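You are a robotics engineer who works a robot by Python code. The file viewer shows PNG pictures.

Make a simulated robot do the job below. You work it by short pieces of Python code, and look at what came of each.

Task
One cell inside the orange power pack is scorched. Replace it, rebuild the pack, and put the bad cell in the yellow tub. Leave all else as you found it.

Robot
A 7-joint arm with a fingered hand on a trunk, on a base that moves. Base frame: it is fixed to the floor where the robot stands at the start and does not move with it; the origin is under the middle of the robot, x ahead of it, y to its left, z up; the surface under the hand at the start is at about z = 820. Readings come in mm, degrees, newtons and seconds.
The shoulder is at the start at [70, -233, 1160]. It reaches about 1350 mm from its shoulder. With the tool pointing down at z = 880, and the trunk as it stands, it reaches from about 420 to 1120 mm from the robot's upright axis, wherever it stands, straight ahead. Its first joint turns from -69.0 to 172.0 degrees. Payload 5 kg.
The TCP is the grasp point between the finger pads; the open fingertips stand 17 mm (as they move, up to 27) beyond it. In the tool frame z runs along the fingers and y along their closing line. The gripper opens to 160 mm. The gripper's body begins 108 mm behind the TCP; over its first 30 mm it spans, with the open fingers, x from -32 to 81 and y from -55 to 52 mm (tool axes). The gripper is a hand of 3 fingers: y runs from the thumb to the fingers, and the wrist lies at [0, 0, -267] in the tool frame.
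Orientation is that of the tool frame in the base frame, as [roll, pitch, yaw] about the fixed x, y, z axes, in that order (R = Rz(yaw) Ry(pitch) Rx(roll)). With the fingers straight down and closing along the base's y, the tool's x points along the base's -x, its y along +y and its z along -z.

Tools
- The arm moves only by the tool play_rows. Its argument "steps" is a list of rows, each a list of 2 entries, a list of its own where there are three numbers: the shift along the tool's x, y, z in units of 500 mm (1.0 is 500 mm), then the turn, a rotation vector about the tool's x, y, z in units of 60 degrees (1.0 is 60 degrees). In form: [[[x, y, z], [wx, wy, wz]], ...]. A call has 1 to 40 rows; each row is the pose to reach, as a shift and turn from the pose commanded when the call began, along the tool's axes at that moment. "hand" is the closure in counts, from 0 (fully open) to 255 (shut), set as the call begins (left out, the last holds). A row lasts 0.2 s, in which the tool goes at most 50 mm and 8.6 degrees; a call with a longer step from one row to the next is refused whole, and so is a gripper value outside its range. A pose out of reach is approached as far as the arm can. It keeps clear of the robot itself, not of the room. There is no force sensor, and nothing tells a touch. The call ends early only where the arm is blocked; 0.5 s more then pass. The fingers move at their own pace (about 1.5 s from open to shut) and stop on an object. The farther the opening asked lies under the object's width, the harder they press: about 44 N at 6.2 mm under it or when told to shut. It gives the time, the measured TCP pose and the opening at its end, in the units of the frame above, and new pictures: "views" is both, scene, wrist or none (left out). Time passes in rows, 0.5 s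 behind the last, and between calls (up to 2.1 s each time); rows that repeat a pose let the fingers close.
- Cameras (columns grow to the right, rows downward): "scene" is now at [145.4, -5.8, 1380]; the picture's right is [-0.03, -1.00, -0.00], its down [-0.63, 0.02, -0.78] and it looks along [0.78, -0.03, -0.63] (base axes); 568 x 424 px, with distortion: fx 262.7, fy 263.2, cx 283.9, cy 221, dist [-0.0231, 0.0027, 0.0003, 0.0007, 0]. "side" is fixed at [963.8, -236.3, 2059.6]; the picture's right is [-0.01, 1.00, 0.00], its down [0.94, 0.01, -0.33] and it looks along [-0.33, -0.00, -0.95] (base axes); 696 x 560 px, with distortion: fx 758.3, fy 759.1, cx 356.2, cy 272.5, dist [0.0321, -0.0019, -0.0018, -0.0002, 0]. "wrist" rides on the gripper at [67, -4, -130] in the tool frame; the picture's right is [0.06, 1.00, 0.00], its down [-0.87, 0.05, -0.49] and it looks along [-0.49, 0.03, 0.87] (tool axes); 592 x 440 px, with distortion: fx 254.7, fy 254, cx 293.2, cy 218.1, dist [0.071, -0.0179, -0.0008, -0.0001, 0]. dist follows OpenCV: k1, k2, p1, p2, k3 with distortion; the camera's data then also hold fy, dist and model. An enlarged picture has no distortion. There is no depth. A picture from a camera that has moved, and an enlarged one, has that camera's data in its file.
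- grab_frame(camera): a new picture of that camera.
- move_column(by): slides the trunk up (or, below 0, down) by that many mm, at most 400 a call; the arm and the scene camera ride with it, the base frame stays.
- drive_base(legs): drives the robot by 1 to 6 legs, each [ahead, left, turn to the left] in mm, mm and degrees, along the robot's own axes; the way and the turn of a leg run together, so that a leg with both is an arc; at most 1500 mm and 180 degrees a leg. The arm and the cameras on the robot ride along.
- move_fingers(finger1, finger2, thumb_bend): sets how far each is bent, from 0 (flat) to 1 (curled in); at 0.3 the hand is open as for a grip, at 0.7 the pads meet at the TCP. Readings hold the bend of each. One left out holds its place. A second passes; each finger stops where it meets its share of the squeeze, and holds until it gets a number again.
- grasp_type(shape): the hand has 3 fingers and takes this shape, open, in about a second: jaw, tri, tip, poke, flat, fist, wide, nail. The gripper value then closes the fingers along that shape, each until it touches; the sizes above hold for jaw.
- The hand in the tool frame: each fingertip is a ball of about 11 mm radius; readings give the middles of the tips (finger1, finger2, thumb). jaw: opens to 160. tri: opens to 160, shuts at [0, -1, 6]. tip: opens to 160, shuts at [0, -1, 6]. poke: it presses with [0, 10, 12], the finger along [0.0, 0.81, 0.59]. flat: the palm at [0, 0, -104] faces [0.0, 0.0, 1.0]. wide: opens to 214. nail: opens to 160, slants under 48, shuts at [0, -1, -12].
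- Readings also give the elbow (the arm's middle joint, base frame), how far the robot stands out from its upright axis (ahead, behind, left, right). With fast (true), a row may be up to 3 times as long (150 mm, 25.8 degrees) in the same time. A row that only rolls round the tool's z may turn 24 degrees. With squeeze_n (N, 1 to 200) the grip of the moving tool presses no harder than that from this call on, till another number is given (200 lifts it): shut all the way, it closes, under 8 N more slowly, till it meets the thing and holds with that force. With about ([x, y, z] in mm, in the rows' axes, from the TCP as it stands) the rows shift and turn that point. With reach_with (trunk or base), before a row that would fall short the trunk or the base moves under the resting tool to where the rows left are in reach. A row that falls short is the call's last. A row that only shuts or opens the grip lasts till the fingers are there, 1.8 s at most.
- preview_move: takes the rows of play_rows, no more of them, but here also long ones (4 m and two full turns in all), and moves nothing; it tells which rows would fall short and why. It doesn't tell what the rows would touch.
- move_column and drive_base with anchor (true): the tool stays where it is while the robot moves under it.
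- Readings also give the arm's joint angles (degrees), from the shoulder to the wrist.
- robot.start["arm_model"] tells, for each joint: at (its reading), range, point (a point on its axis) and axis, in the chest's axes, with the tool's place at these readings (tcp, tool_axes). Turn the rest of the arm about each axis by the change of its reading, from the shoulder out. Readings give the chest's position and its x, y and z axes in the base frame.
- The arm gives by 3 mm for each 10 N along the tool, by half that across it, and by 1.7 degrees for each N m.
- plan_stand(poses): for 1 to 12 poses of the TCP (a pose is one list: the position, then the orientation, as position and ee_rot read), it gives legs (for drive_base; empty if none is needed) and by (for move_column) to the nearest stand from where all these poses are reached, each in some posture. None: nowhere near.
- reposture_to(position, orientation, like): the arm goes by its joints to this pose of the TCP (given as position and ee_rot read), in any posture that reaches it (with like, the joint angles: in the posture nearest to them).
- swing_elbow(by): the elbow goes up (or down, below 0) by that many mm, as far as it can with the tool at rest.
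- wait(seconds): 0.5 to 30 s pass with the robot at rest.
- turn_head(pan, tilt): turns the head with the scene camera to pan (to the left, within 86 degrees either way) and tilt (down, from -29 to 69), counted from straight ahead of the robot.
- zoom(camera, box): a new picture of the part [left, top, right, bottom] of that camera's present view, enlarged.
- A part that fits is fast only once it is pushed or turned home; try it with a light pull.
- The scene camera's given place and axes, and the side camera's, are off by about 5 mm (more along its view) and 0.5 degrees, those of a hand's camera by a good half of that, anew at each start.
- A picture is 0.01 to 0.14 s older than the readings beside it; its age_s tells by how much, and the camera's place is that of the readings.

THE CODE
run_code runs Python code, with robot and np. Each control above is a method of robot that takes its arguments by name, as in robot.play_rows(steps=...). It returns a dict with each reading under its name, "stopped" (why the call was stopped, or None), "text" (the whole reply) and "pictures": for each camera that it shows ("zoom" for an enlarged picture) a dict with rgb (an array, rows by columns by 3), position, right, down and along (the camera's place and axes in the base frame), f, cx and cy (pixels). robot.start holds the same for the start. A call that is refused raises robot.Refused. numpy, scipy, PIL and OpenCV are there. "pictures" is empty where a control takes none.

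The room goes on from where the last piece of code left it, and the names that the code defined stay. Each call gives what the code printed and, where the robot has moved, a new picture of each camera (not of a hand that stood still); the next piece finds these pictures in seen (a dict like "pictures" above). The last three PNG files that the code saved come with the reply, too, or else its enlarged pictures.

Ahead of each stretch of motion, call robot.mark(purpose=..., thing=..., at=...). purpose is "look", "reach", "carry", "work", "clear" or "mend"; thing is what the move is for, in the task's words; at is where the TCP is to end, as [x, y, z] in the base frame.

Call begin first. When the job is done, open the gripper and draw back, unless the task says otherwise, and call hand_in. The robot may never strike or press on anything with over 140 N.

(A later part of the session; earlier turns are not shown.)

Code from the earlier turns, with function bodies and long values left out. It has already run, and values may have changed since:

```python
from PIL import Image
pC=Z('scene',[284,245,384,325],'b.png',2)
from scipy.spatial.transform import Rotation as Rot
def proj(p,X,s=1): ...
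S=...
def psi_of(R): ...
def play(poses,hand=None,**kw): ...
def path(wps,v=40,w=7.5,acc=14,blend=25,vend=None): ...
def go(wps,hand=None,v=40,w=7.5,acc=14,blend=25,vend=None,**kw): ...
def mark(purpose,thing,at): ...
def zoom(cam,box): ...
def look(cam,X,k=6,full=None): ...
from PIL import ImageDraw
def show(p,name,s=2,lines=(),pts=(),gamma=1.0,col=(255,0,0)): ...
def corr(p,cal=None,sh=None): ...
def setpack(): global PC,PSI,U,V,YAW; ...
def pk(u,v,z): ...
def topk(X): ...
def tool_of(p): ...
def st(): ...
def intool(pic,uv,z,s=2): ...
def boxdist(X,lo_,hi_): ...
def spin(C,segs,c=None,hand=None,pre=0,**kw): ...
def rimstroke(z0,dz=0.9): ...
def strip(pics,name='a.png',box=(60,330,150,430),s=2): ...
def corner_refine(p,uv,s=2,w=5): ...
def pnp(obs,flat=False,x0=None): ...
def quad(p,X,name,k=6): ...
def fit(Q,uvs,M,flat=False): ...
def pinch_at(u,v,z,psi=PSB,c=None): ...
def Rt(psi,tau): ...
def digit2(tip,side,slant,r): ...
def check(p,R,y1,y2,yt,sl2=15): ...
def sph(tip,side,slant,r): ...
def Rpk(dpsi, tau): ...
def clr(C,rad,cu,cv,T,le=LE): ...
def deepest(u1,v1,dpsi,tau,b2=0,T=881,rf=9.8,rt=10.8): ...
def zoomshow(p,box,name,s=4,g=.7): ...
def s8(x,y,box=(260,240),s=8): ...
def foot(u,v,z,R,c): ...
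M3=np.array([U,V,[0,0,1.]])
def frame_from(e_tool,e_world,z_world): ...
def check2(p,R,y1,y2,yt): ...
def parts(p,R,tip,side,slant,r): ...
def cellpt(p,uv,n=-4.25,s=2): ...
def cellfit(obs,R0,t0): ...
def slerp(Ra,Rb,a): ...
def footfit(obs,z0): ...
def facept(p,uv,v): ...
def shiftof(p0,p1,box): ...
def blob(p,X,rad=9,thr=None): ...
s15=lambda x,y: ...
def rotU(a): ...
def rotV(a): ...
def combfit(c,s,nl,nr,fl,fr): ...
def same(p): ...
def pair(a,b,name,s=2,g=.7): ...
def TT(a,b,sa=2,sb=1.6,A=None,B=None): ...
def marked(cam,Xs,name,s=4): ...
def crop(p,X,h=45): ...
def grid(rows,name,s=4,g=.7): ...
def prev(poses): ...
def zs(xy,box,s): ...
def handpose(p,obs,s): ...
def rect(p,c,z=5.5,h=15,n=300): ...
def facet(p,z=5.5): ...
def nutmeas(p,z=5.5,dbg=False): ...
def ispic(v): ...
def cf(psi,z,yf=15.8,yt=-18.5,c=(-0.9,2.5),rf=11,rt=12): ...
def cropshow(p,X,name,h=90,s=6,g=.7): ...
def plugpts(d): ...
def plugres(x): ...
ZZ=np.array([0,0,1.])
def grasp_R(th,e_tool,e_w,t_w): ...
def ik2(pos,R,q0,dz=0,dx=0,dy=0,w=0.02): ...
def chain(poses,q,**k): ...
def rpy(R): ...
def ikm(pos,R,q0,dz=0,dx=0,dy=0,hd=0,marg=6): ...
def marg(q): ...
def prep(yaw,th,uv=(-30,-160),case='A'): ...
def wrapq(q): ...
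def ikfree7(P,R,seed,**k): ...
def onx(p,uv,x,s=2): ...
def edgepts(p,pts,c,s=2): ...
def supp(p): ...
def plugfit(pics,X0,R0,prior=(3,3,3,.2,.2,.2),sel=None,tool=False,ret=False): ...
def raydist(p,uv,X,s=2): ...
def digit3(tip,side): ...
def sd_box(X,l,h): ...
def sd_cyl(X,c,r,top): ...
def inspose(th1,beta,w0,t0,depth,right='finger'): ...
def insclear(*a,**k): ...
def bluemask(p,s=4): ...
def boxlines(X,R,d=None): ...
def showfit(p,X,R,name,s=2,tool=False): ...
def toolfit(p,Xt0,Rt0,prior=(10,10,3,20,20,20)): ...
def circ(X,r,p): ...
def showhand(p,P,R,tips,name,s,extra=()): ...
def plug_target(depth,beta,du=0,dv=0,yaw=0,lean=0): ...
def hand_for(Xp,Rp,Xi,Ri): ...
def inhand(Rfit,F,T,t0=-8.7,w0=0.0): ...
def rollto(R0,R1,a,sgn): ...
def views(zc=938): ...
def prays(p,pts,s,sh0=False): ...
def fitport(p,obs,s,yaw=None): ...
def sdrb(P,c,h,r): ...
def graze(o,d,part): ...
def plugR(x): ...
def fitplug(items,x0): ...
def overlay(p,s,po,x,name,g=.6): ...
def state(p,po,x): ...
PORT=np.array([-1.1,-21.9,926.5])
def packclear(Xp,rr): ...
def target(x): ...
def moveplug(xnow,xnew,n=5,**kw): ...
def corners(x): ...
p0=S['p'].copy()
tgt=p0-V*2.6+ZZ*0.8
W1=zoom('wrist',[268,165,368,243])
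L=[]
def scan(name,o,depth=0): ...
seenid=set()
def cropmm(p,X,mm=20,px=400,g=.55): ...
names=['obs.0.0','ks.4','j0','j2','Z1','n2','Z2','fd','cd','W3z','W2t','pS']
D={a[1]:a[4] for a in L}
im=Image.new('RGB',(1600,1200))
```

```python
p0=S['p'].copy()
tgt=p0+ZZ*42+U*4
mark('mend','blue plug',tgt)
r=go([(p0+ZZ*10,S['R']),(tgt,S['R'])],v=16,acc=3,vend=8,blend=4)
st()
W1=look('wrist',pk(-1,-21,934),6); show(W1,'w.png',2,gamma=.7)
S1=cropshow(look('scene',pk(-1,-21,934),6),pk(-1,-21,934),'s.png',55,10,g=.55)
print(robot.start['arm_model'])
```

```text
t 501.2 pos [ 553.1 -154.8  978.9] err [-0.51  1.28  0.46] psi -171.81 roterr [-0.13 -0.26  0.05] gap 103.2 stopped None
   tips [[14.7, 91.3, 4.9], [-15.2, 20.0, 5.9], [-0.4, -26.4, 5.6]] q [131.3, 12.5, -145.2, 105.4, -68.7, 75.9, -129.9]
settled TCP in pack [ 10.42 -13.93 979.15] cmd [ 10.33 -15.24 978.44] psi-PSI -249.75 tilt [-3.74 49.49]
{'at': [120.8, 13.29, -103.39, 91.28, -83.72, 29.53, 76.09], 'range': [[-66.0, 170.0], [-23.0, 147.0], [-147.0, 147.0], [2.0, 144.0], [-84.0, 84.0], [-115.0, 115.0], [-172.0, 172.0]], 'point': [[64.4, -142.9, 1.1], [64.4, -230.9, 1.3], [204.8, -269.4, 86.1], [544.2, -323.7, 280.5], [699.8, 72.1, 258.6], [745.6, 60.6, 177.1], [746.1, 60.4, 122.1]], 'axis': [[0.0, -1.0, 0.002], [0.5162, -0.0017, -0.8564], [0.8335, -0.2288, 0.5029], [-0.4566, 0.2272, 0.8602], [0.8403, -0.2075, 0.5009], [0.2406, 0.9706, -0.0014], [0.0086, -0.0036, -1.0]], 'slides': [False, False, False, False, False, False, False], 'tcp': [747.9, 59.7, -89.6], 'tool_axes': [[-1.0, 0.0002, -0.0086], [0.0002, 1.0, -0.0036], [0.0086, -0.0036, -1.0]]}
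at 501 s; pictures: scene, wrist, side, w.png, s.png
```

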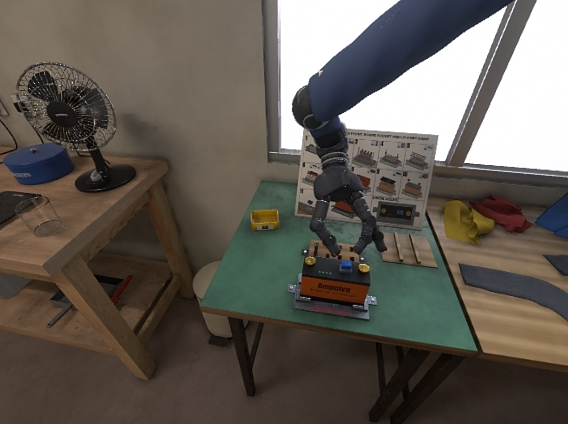

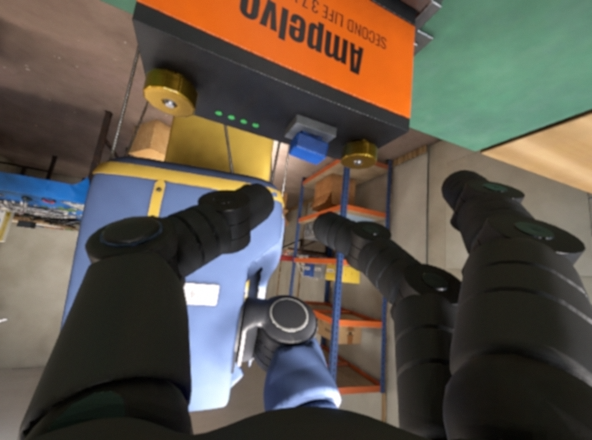

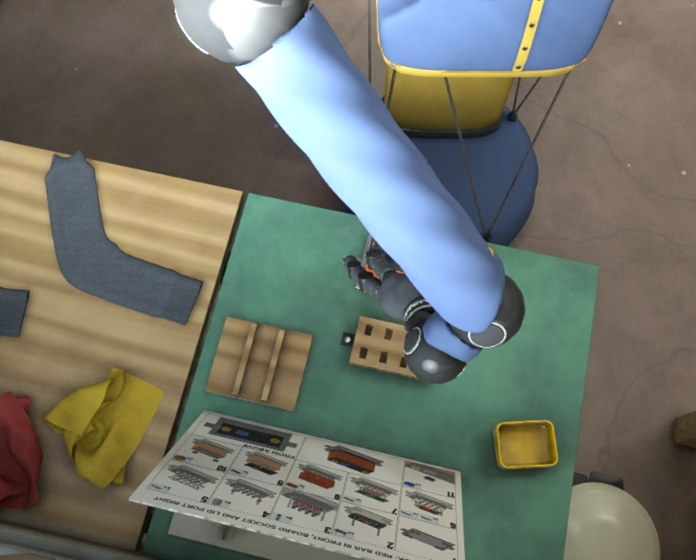

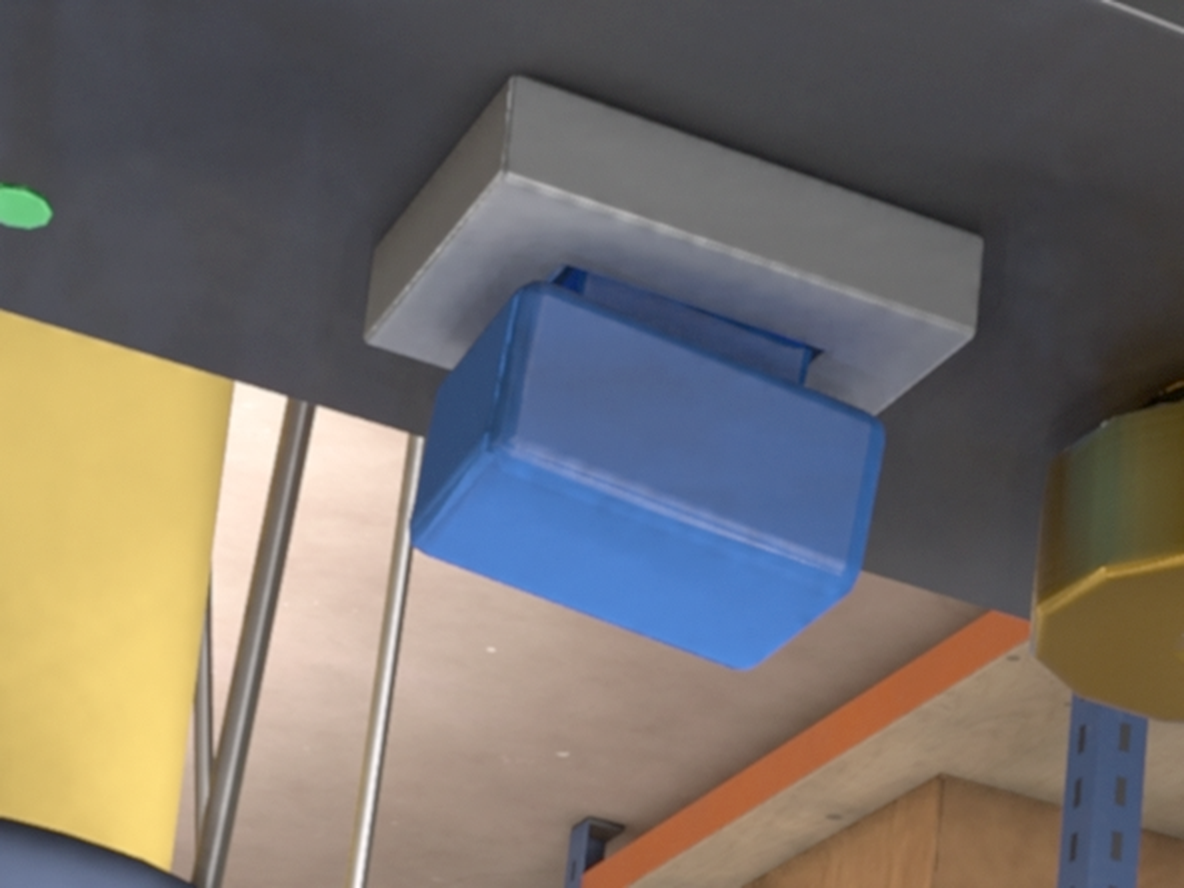

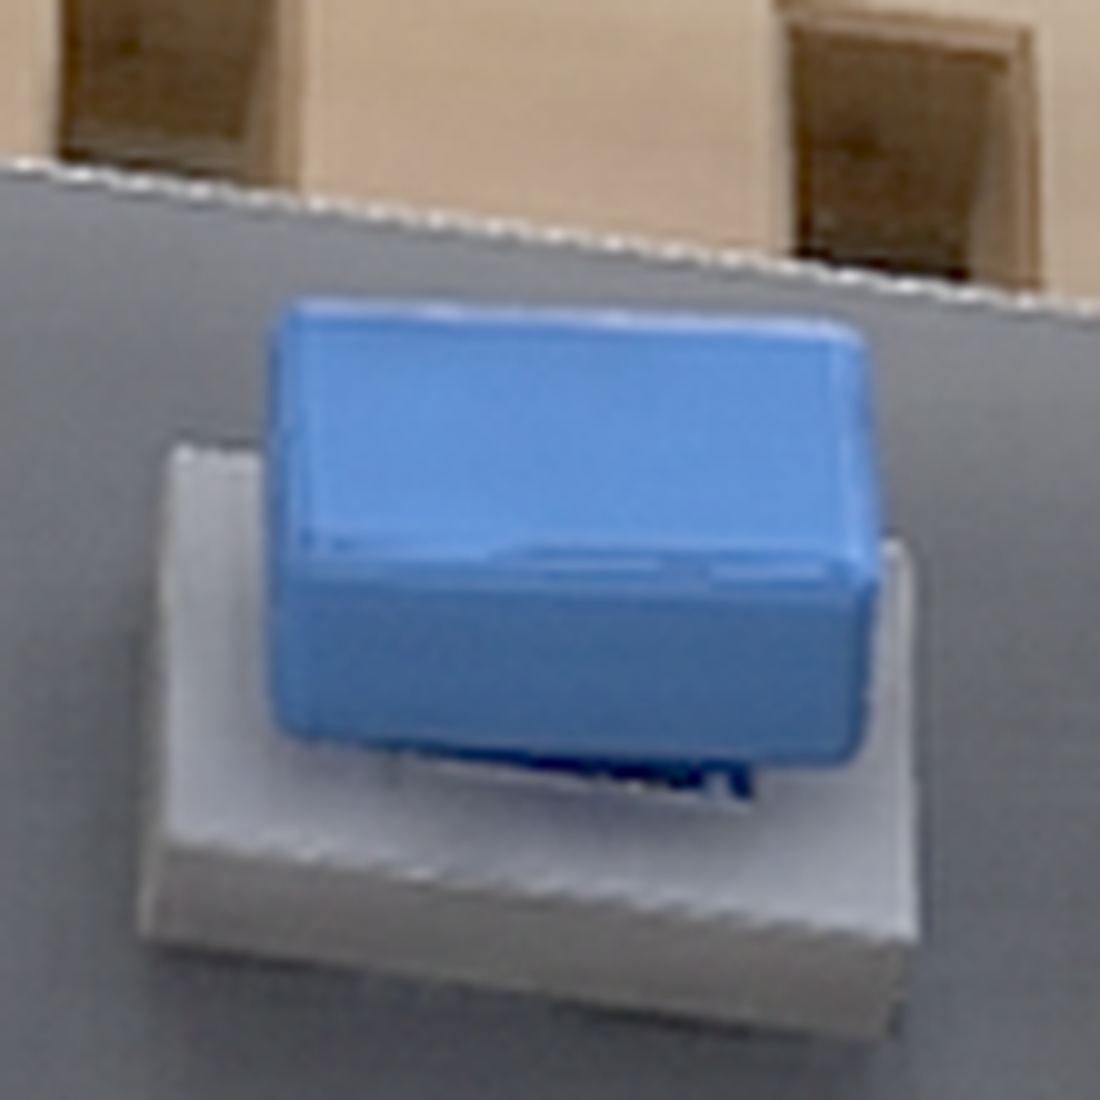

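```python
poW=fitport(W1,{'fL':(507,171),'fR':(976,331),'fLb':(514,75),'fRb':(984,238),'nL':(364,341)},2)
poS=fitport(S1,{'fL':(173,447),'fR':(905,541),'nL':(163,832),'nR':(917,937),'nLb':(142,937),'nRb':(895,1035)},10,yaw=poW[3])
hW=[(580,294),(700,344),(850,406),(882,460),(863,560),(440,561),(700,657),(434,420),(416,505),(470,349),(500,310),(800,631)]
tW=[(810,362),(806,380)]
hS=[(350,298),(550,306),(800,316),(268,400),(268,560),(268,680),(330,741),(800,768),(868,680),(876,450)]
x=fitplug([(W1,2,poW,hW,tW),(S1,10,poS,hS,[])],[0,0,-1,5,0,0]); xP=x
overlay(W1,2,poW,x,'w.png'); overlay(S1,10,poS,x,'s.png'); corners(x)
```

```text
port [ -2.32 -21.68 926.05  -0.28] res 0.28
port [ -0.95 -21.32 926.5   -0.  ] res 0.22
plug du,dv,dz,beta,lean,yaw [ 0.06 -1.03 -1.71  6.11  0.45  1.5 ] +- [0.25 0.07 0.05 0.34 1.26 0.39] 
 res [-0.03  0.01  0.08  0.03  0.08  0.35  0.1   0.07 -0.06 -0.05  0.04 -0.21  0.28  0.26  0.05  0.04  0.03  0.03 -0.04  0.05  0.26  0.49 -0.32 -0.07]
[-3.22  5.57 -2.4 ]
[ 2.98  5.73 -2.45]
[-2.86 -7.79 -0.97]
[ 3.34 -7.63 -1.02]
head [-6.71 10.27  2.19] [-6.65 11.44 13.13]
head [ 6.29 10.61  2.09] [ 6.34 11.78 13.03]
head [ -6.12 -11.6    4.53] [ -6.06 -10.42  15.47]
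head [  6.88 -11.26   4.43] [  6.93 -10.08  15.37]
at 501 s; pictures: w.png, s.png
```

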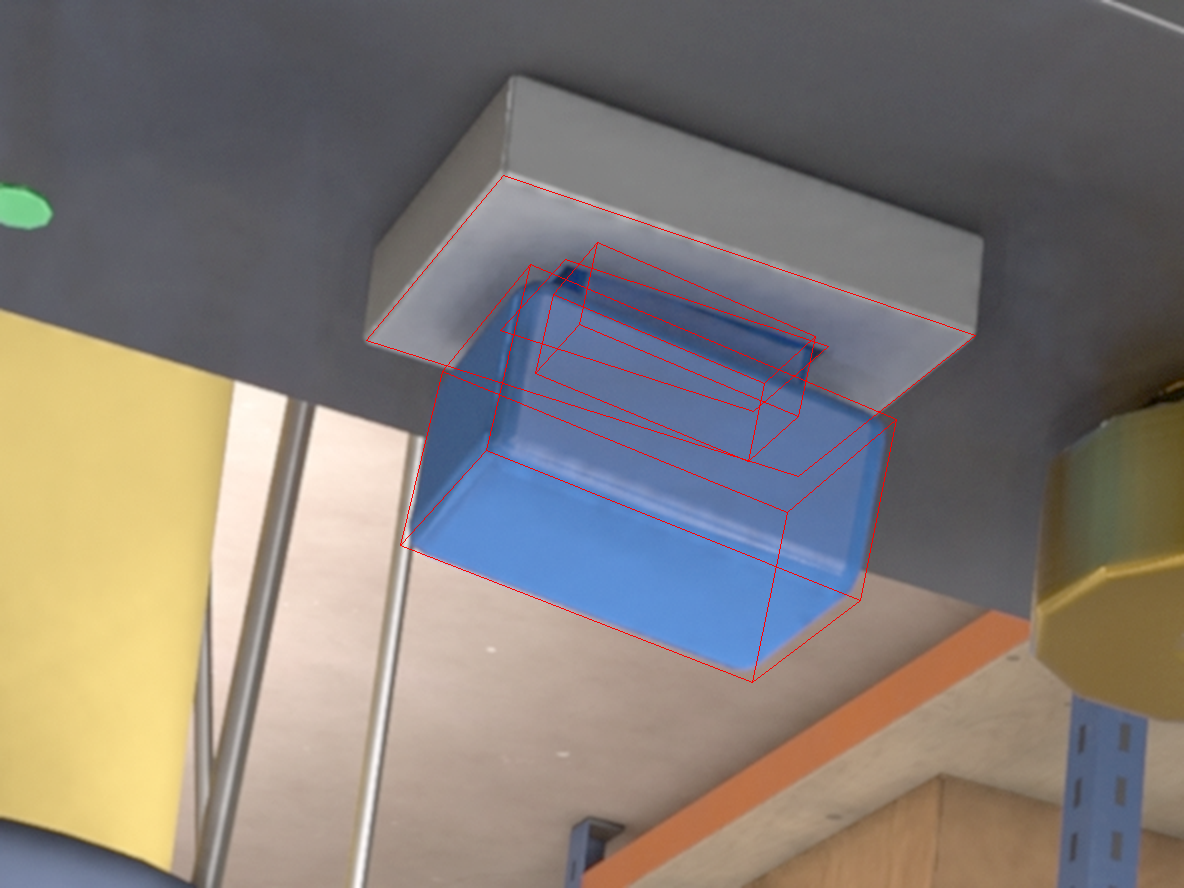

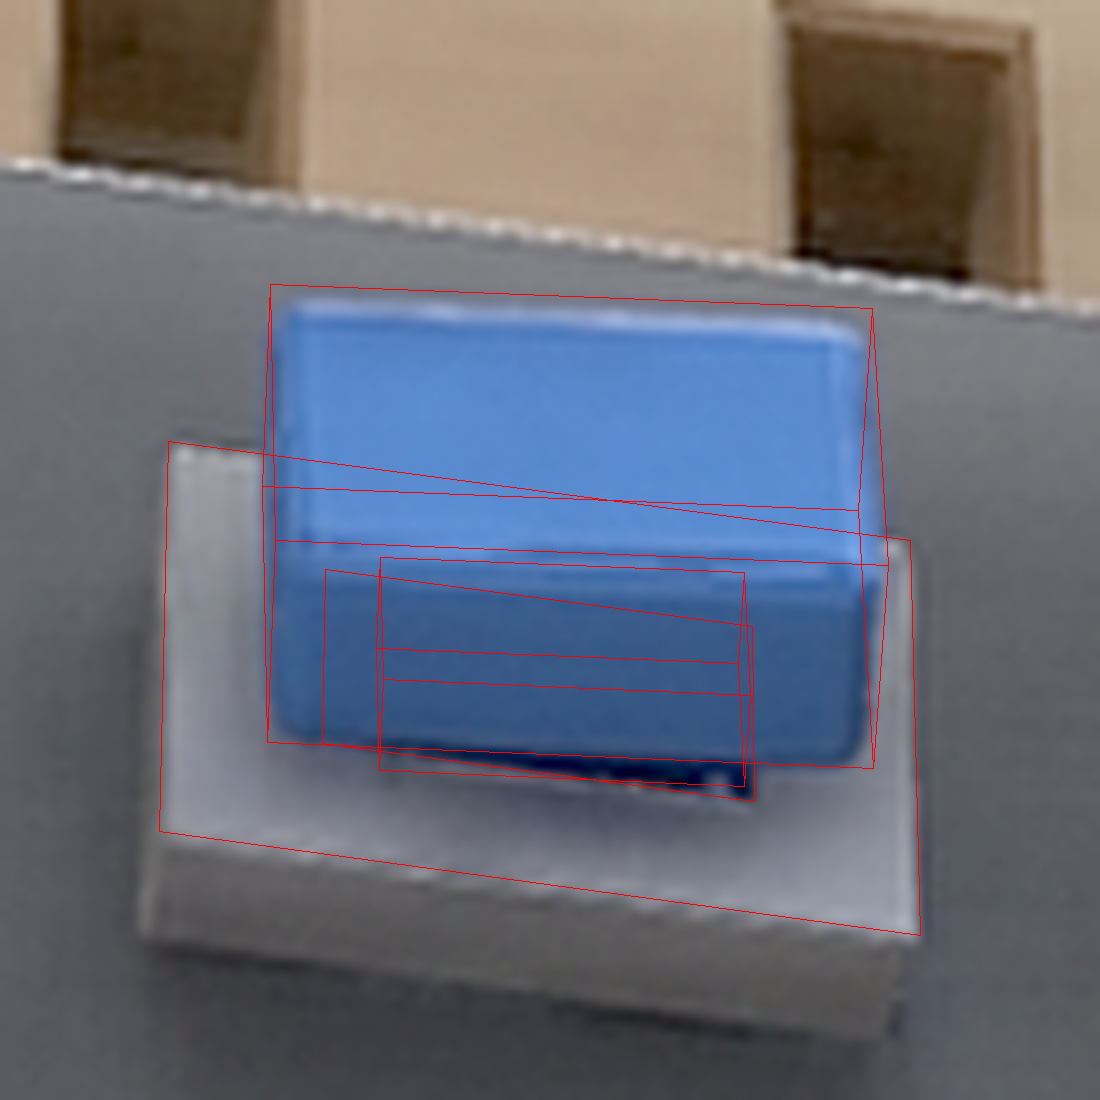

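```python
RP=M3.T@frame_from([-15,-30.6,-0.5],[34.1,0,0],[0,0,-1]); print(psi_of(RP)-PSI,(M3@RP).round(3))
CT1=np.array([15,22.3,18.3]); OFF=M3.T@np.array([0.3,1.5,0.7])
hov=pk(PORT[0]-0.5,PORT[1]-0.7,940.8+12)-RP@CT1-OFF; print(topk(hov))
Rm=S['R']@Rot.from_rotvec(Rot.from_matrix(S['R'].T@RP).as_rotvec()*0.6).as_matrix()
ps=path([((S['p']*0.4+hov*0.6)*[1,1,0]+[0,0,990],Rm),(hov,RP)],v=40,w=8.3,acc=14,blend=20); print(len(ps))
for i,(p_,R_) in enumerate(ps):
    y1=max(21.2,91-max(0,(i*0.2-0.3))*40); zz=[]
    for t,sd in (((15,y1,6),1),((-15,21,6),1),((0,-22,5),-1)):
        Xt,rr=digit3(t,sd); Xw=np.array([topk(p_+R_@x_) for x_ in Xt]); zz.append((Xw[:,2]-rr).min())
    print(i,topk(p_).round(0),np.round(zz),(R_[:,2]).round(2))
prev(ps)
```

```text
-26.116349762993323 [[-0.44 -0.9  -0.01]
 [-0.9   0.44  0.  ]
 [ 0.01  0.01 -1.  ]]
[ 24.99 -20.45 970.01]
20
0 [ 11. -15. 979.] [946. 972. 964.] [-0.76 -0.05 -0.65]
1 [ 11. -15. 979.] [950. 974. 963.] [-0.75 -0.02 -0.66]
2 [ 12. -16. 980.] [956. 975. 963.] [-0.74  0.03 -0.68]
3 [ 13. -16. 981.] [961. 977. 962.] [-0.71  0.08 -0.7 ]
4 [ 13. -16. 983.] [965. 978. 961.] [-0.68  0.13 -0.72]
5 [ 14. -17. 984.] [968. 979. 961.] [-0.64  0.17 -0.75]
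6 [ 15. -17. 985.] [970. 980. 961.] [-0.59  0.2  -0.78]
7 [ 16. -17. 986.] [971. 981. 961.] [-0.54  0.23 -0.81]
8 [ 17. -18. 987.] [972. 981. 961.] [-0.49  0.25 -0.84]
9 [ 18. -18. 988.] [972. 982. 962.] [-0.44  0.26 -0.86]
10 [ 19. -18. 989.] [971. 982. 963.] [-0.38  0.26 -0.89]
11 [ 19. -18. 989.] [971. 980. 962.] [-0.32  0.25 -0.91]
12 [ 20. -19. 986.] [969. 976. 960.] [-0.27  0.23 -0.94]
13 [ 21. -19. 984.] [966. 972. 958.] [-0.21  0.21 -0.95]
14 [ 22. -19. 981.] [963. 967. 956.] [-0.16  0.18 -0.97]
15 [ 23. -20. 978.] [960. 963. 954.] [-0.11  0.14 -0.98]
16 [ 24. -20. 975.] [957. 958. 952.] [-0.07  0.09 -0.99]
17 [ 24. -20. 972.] [954. 954. 951.] [-0.04  0.05 -1.  ]
18 [ 25. -20. 971.] [952. 952. 950.] [-0.02  0.02 -1.  ]
19 [ 25. -20. 970.] [951. 951. 950.] [-0.01  0.   -1.  ]
every row is in reach
fingertips at the last pose, as now bent (base frame): [[486.0, -118.0, 966.0], [560.0, -139.0, 965.0], [587.0, -179.0, 966.0]]
at 501 s; pictures: scene, wrist, side
```

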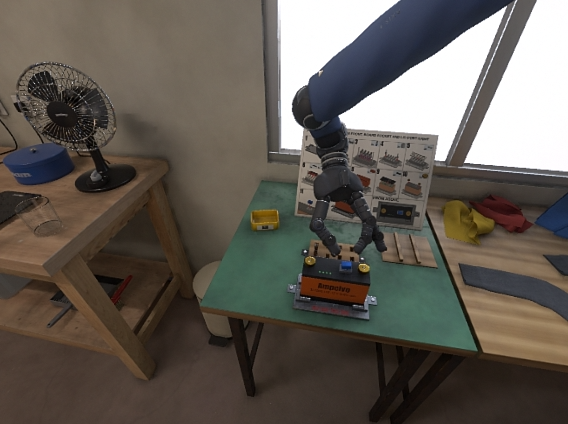

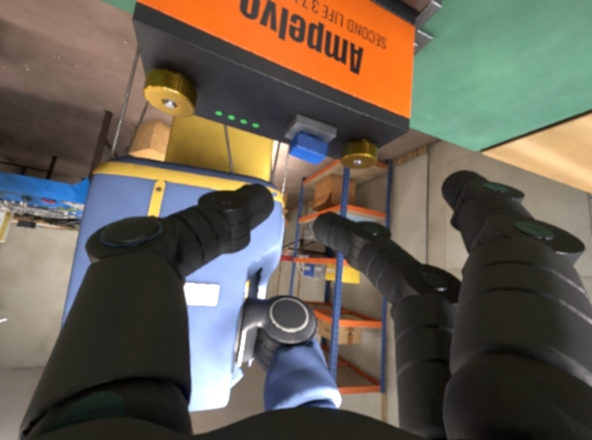

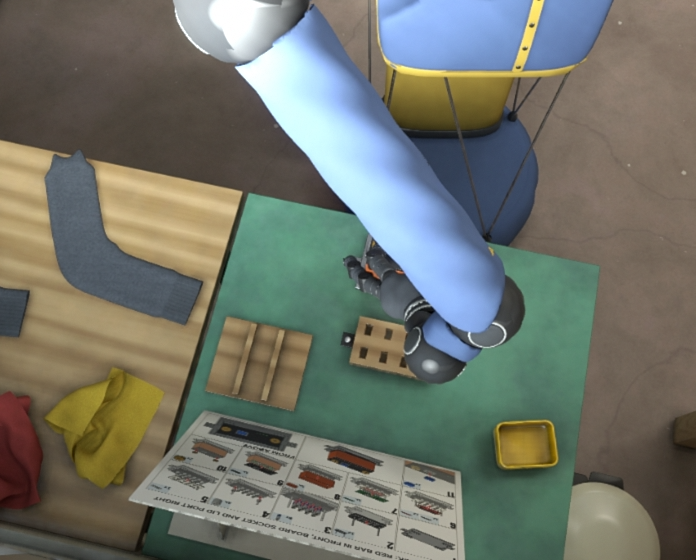

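```python
mark('reach','blue plug',hov)
r=play(ps,222,squeeze_n=200)
st()
W1=look('wrist',pk(-1,-21,940),4); show(W1,'w.png',2,gamma=.7)
S1=cropshow(look('scene',pk(-1,-21,940),6),pk(-1,-21,940),'s.png',110,5,g=.55)
D1=look('side',pk(-1,-21,940),8); show(D1,'d.png',1.5,gamma=.7)
```

```text
t 505.5 pos [ 566.2 -162.3  970.7] err [-0.66  1.94  0.69] psi 51.80 roterr [ 0.3  -0.05 -0.02] gap 21.2 stopped None
   tips [[15.3, 21.3, 6.2], [-14.2, 20.8, 5.3], [0.5, -22.7, 5.2]] q [128.7, 39.3, -114.1, 131.1, -71.7, 23.7, 37.5]
settled TCP in pack [ 24.11 -19.33 969.15] cmd [ 24.99 -20.45 970.01] psi-PSI -26.21 tilt [0.36 0.93]
at 506 s; pictures: scene, wrist, side, w.png, s.png, d.png
```

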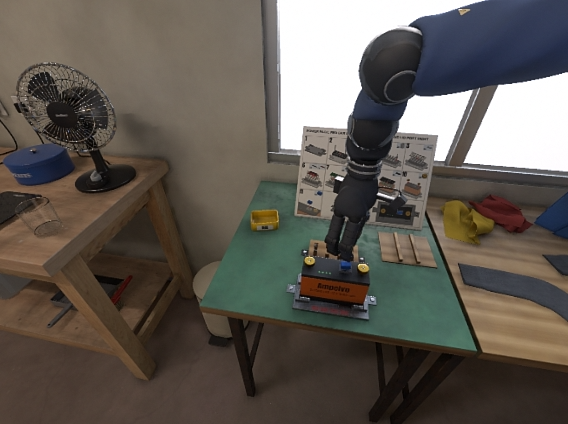

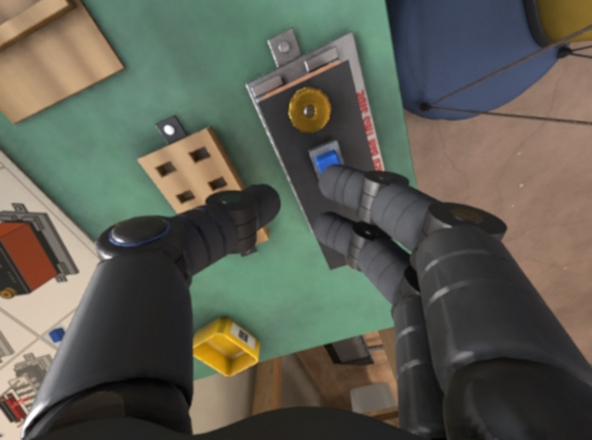

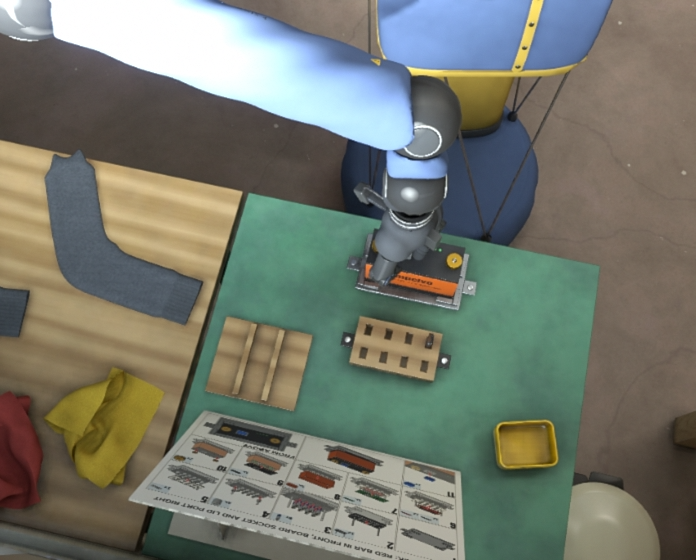

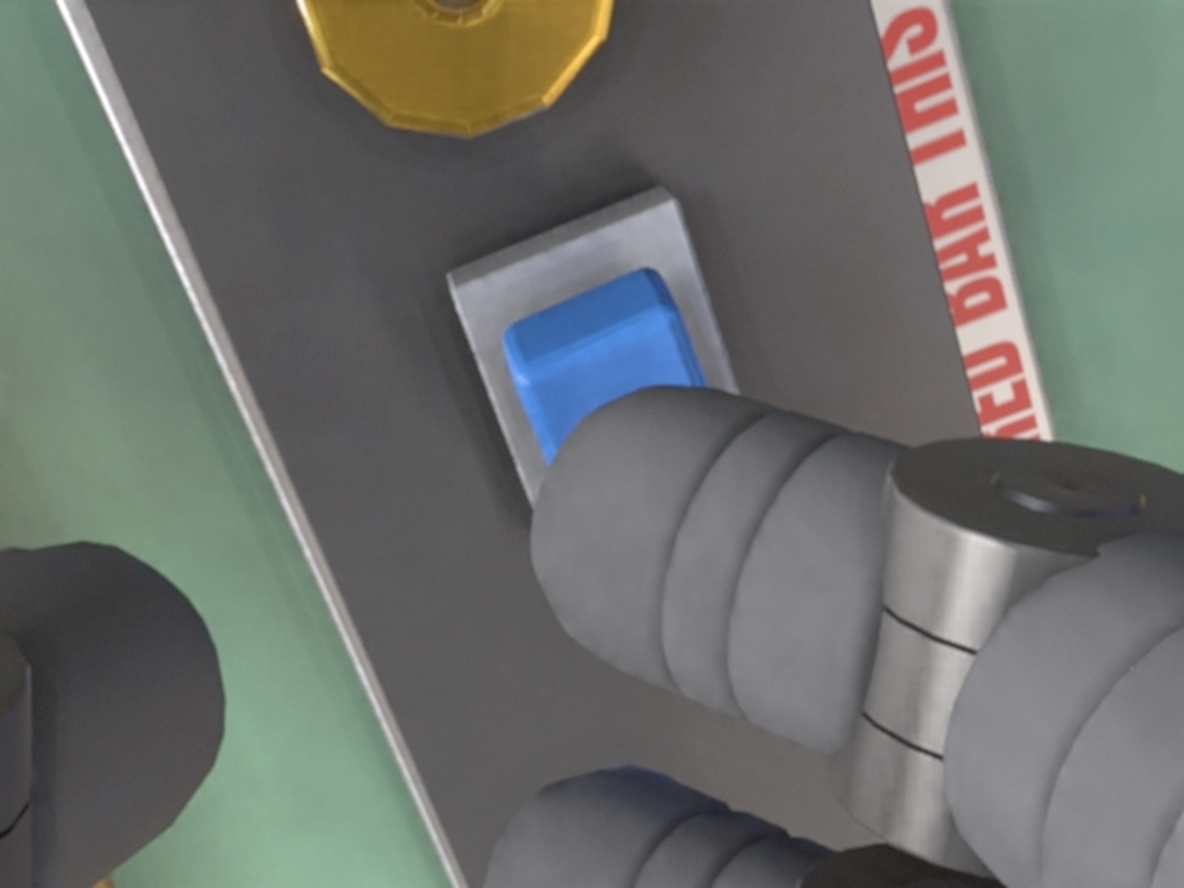

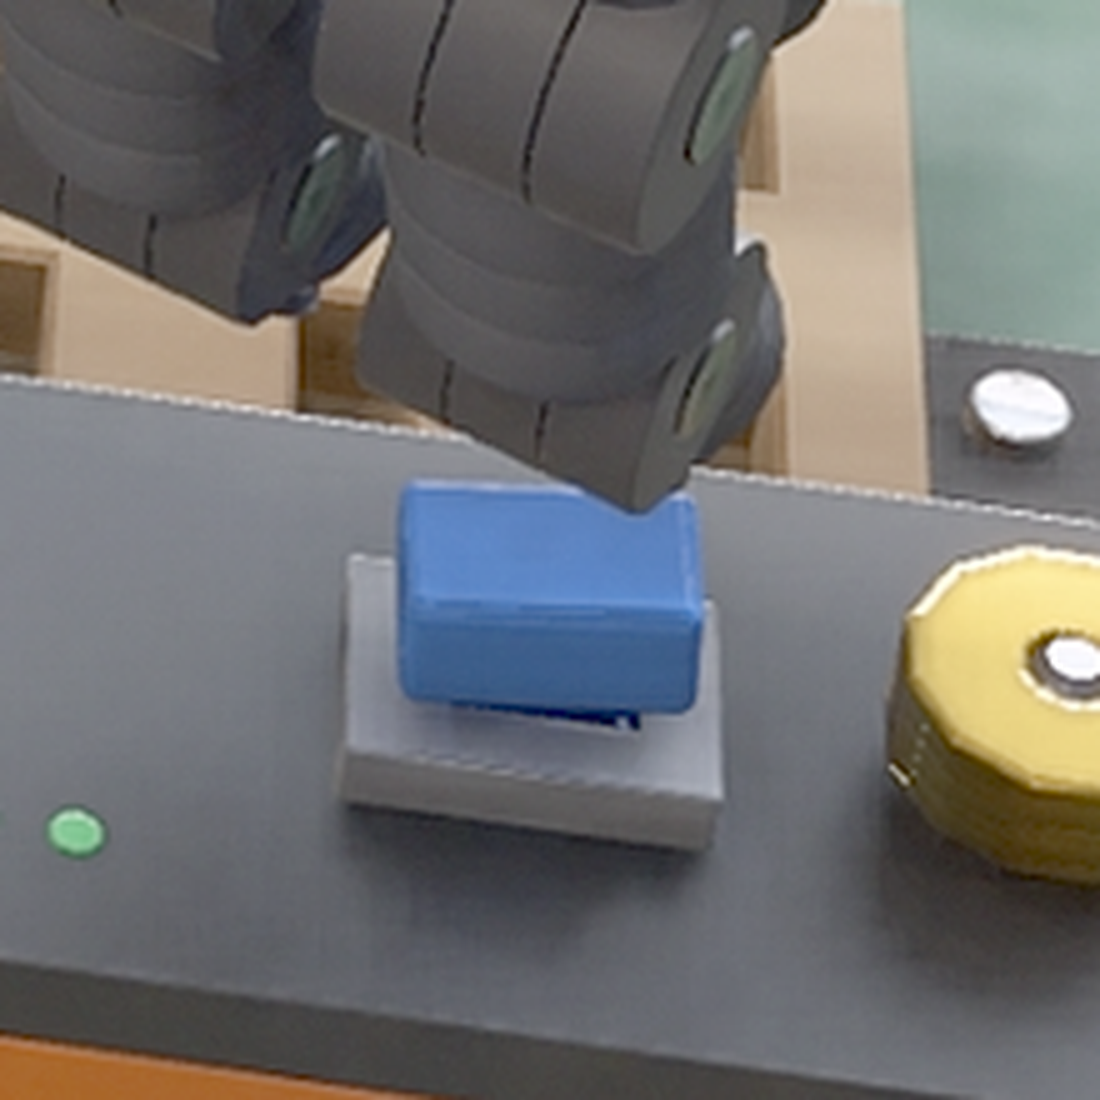

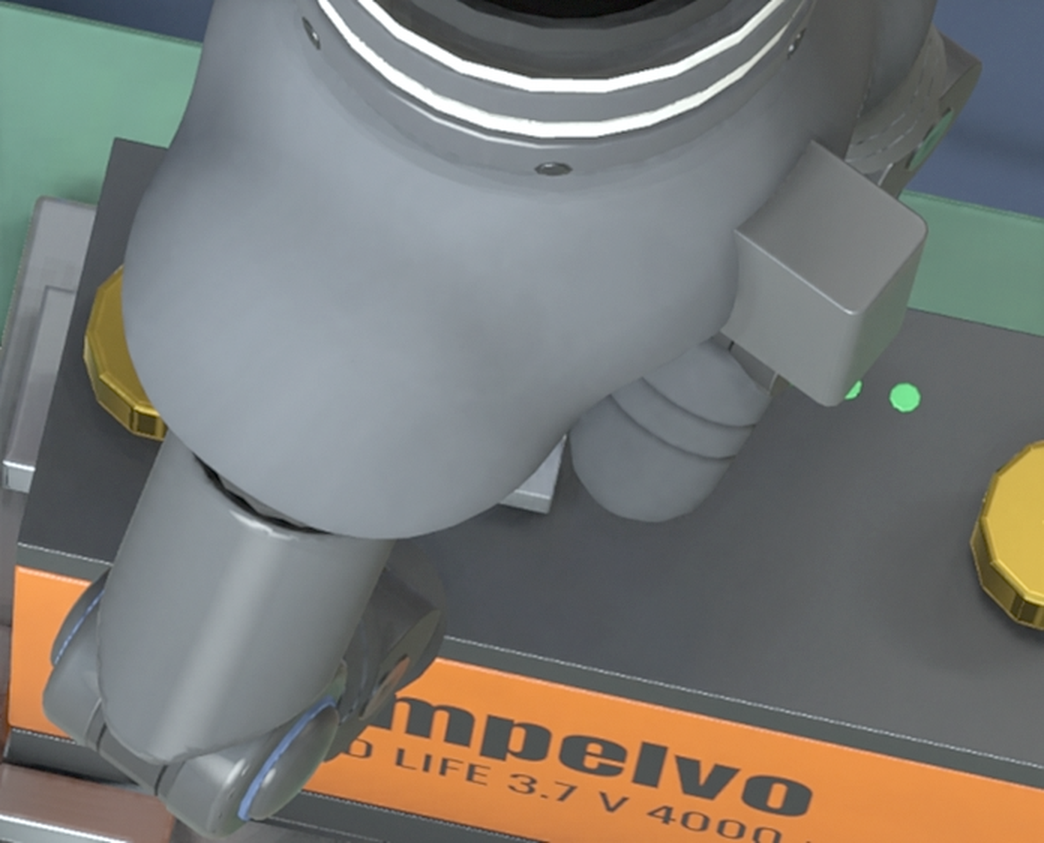

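```python
poW=fitport(W1,{'fR':(452,289),'nR':(679,202),'fRb':(448,273),'nRb':(665,186)},2,yaw=0)
pts=np.array([(531,540),(545,470),(600,407),(560,620),(538,580),(570,435)],float)
A=np.c_[2*pts,np.ones(len(pts))]; c=np.linalg.lstsq(A,(pts**2).sum(1),rcond=None)[0]; print(c[:2],np.sqrt(c[2]+c[0]**2+c[1]**2))
t=intool(W1,c[:2],6.2,2); print('ball in tool',t)
tp,tR=tool_of(W1); b=topk(tp+tR@t); print('ball',b,'rel port',b-poW[:3])
print('nail',topk(tp+tR@(t+[0,1.5,12.3]))-poW[:3])
overlay(W1,2,poW,xP,'w.png')
```

```text
port [ -1.6  -21.   926.19  -0.34] res 0.22
[678.72 533.  ] 147.69621758354307
ball in tool [14.8  21.27  6.2 ]
ball [ -1.61 -23.2  963.38] rel port [-0.01 -2.2  37.19]
nail [-1.57 -1.5  24.92]
at 506 s; pictures: w.png
```

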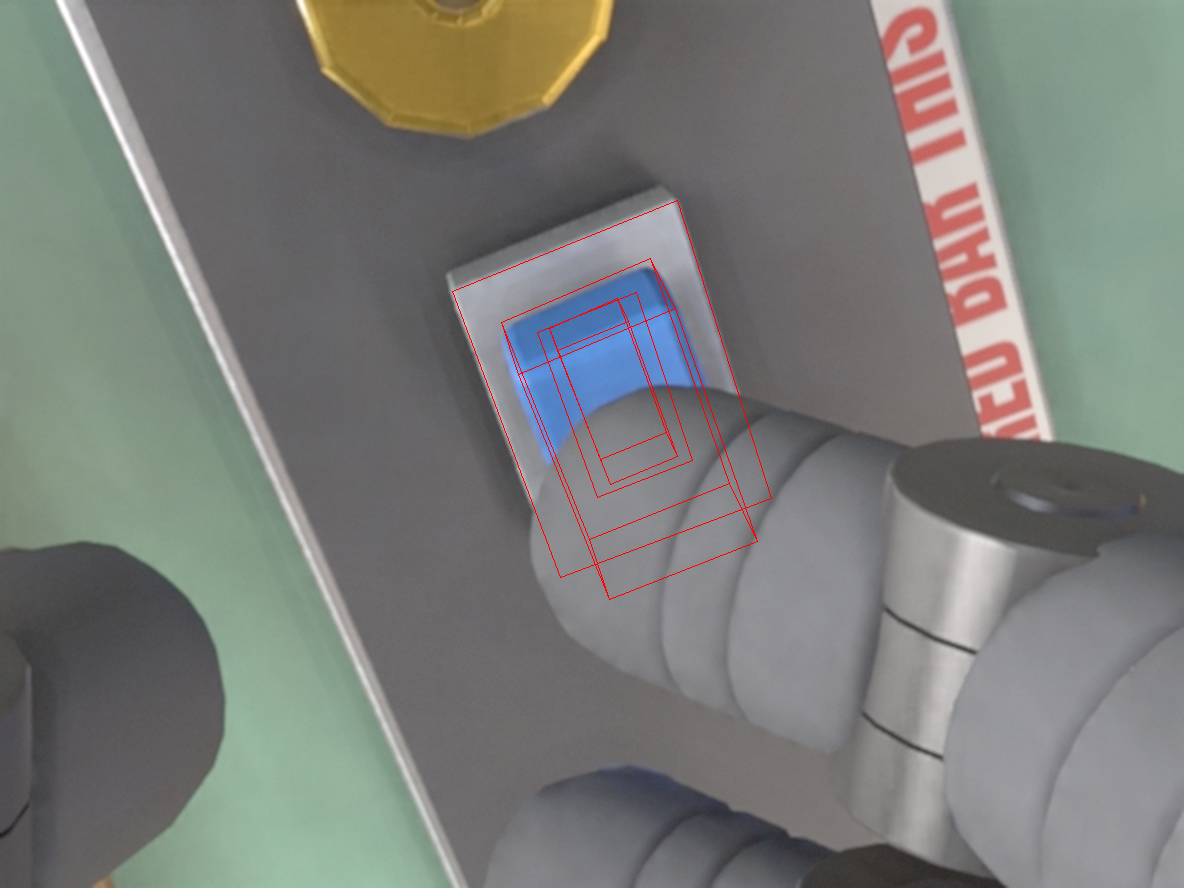

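```python
p0=S['p']+U*1.2+V*0.8
tgt=p0-ZZ*16.5
mark('work','blue plug',tgt)
r=play([(S['p']+(U*1.2+V*0.8)*min(1,(i+1)/2)-ZZ*d,RP) for i,d in enumerate((3,7,9.8,11.5,13.2,14.9,16.5))])
st()
W1=look('wrist',pk(-1,-21,934),5); show(W1,'w.png',2,gamma=.7)
S1=cropshow(look('scene',pk(-1,-21,934),6),pk(-1,-21,934),'s.png',55,10,g=.55)
```

```text
t 507.2 pos [ 565.7 -162.   955.3] err [-2.5   1.71  1.79] psi 51.90 roterr [ 0.3  -0.05  0.08] gap 21.2 stopped None
   tips [[15.3, 21.3, 6.2], [-14.2, 20.8, 5.3], [0.5, -22.7, 5.2]] q [127.3, 39.2, -114.4, 131.2, -71.3, 22.2, 37.6]
settled TCP in pack [ 23.49 -19.28 954.88] cmd [ 26.19 -19.65 953.51] psi-PSI -26.07 tilt [0.31 1.13]
at 507 s; pictures: scene, wrist, side, w.png, s.png
```

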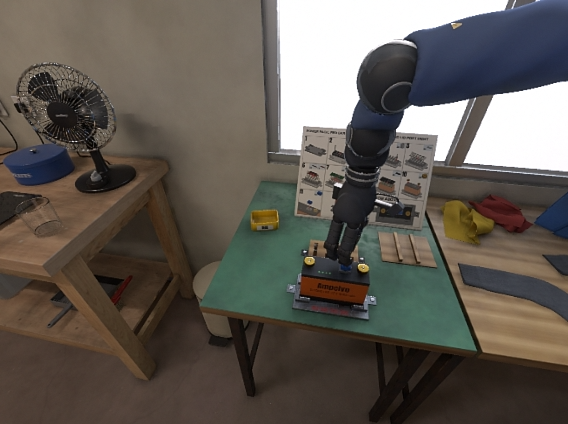

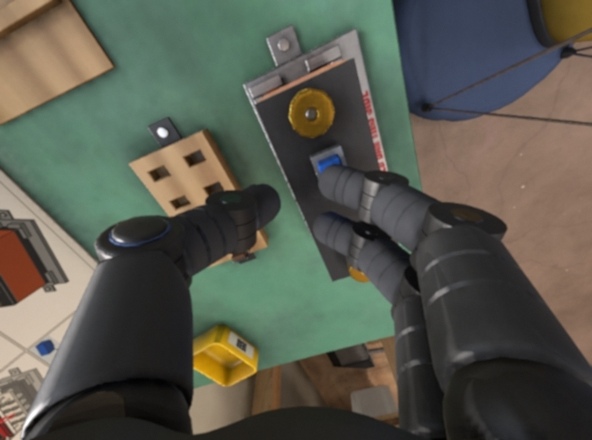

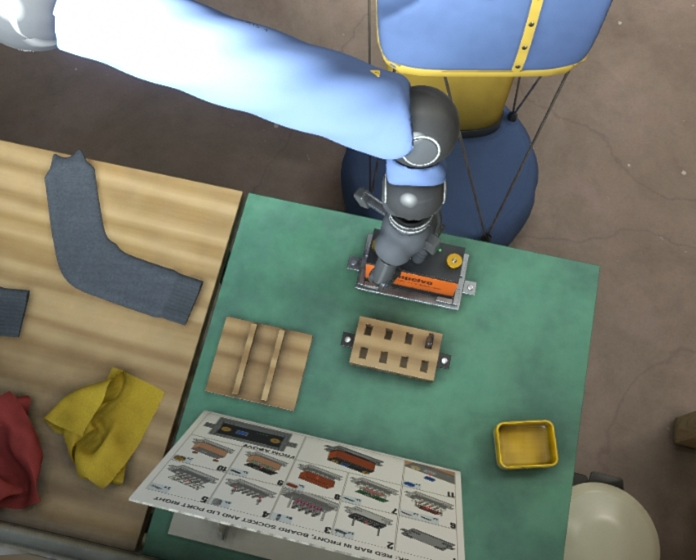

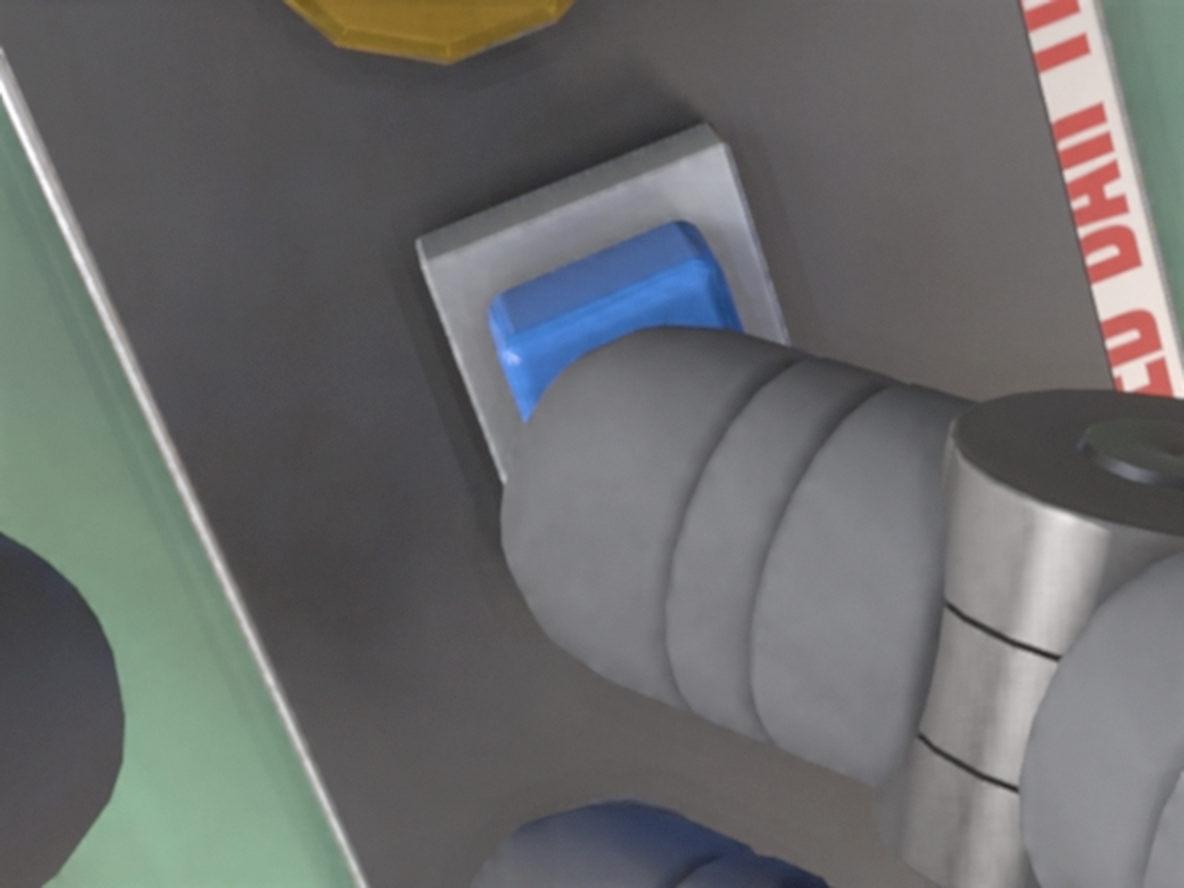

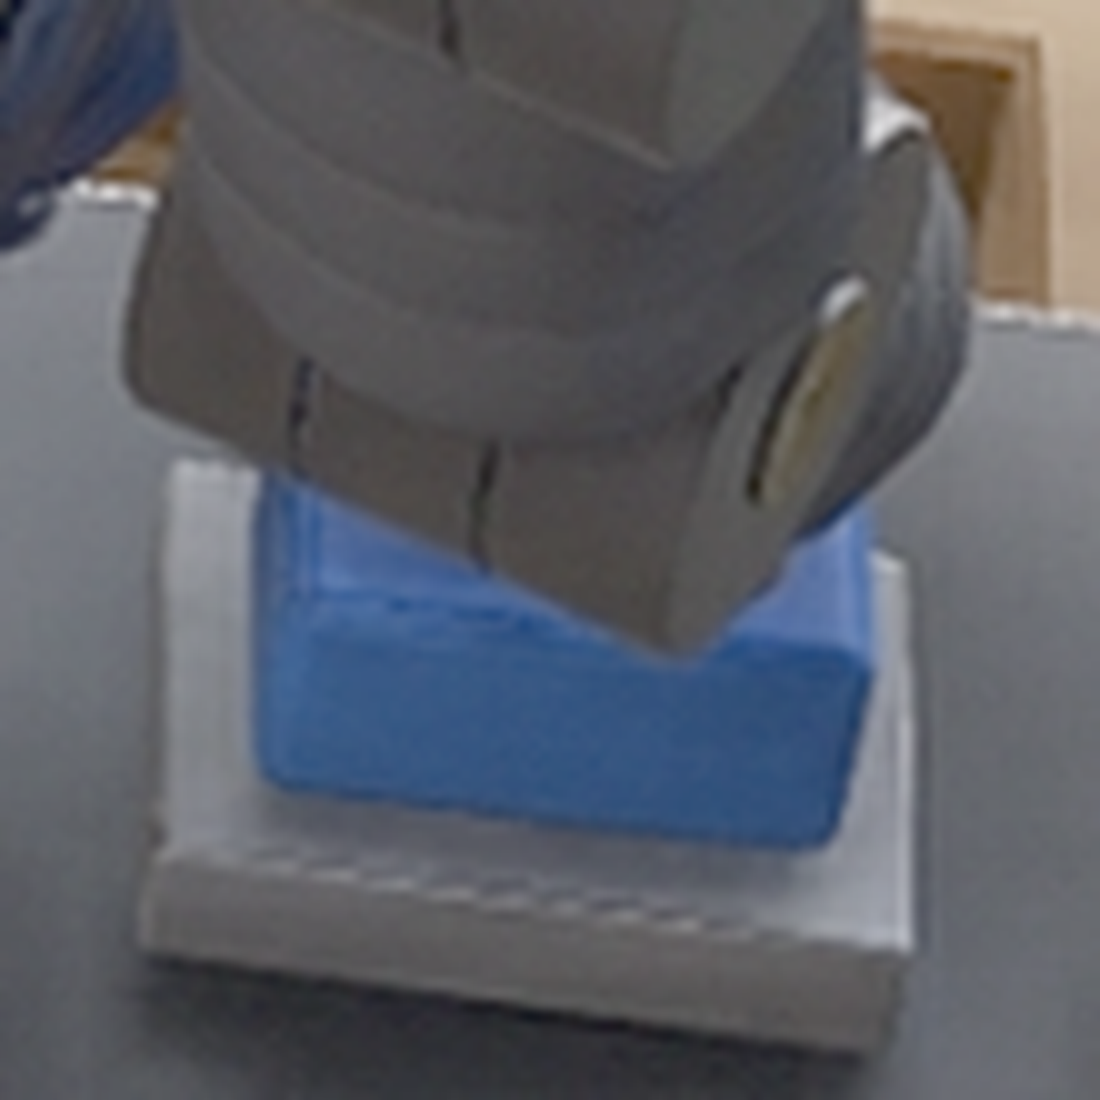

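```python
poW=fitport(W1,{'fR':(422,262),'nR':(725,144),'fRb':(416,241),'nRb':(708,123)},2,yaw=0)
poS=fitport(S1,{'fL':(168,463),'fR':(903,560),'nL':(160,848),'nR':(913,950),'nLb':(138,950),'nRb':(890,1050)},10,yaw=0)
hW=[(520,287),(600,252),(660,226),(702,236),(725,285),(738,320),(490,330),(505,375),(522,412)]
hS=[(254,520),(252,620),(255,740),(320,793),(550,820),(790,848),(848,780),(862,700),(876,530)]
x=fitplug([(W1,2,poW,hW,[]),(S1,10,poS,hS,[])],[0,0,-4,2,0,0]); xP=x
overlay(W1,2,poW,x,'w.png'); overlay(S1,10,poS,x,'s.png'); corners(x)
im=Image.new('RGB',(1200,600)); im.paste(cropmm(pC,pk(*PORT),px=600),(0,0)); im.paste(cropmm(look('scene',pk(*PORT),6),pk(*PORT),px=600),(600,0)); im.save('cmp.png')
```

```text
port [ -2.33 -21.13 925.99  -0.17] res 0.22
port [ -1.39 -21.21 926.5    0.07] res 0.19
plug du,dv,dz,beta,lean,yaw [-0.4  -0.34 -4.84  1.83  1.85  0.19] +- [0.27 0.15 0.18 0.9  1.26 0.71] 
 res [-0.36 -0.14 -0.    0.04  0.11  0.2   0.85  0.7   0.54 -0.05 -0.15 -0.29  0.01  0.08  0.15 -0.14 -0.14  0.23]
[-3.52  6.37 -4.96]
[ 2.67  6.39 -5.16]
[-3.47 -7.07 -4.53]
[ 2.73 -7.05 -4.73]
head [-6.78 10.8   0.06] [-6.42 11.15 11.05]
head [ 6.21 10.84 -0.36] [ 6.57 11.19 10.63]
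head [ -6.68 -11.19   0.76] [ -6.33 -10.84  11.75]
head [  6.31 -11.15   0.34] [  6.66 -10.8   11.33]
at 507 s; pictures: w.png, s.png, cmp.png
```

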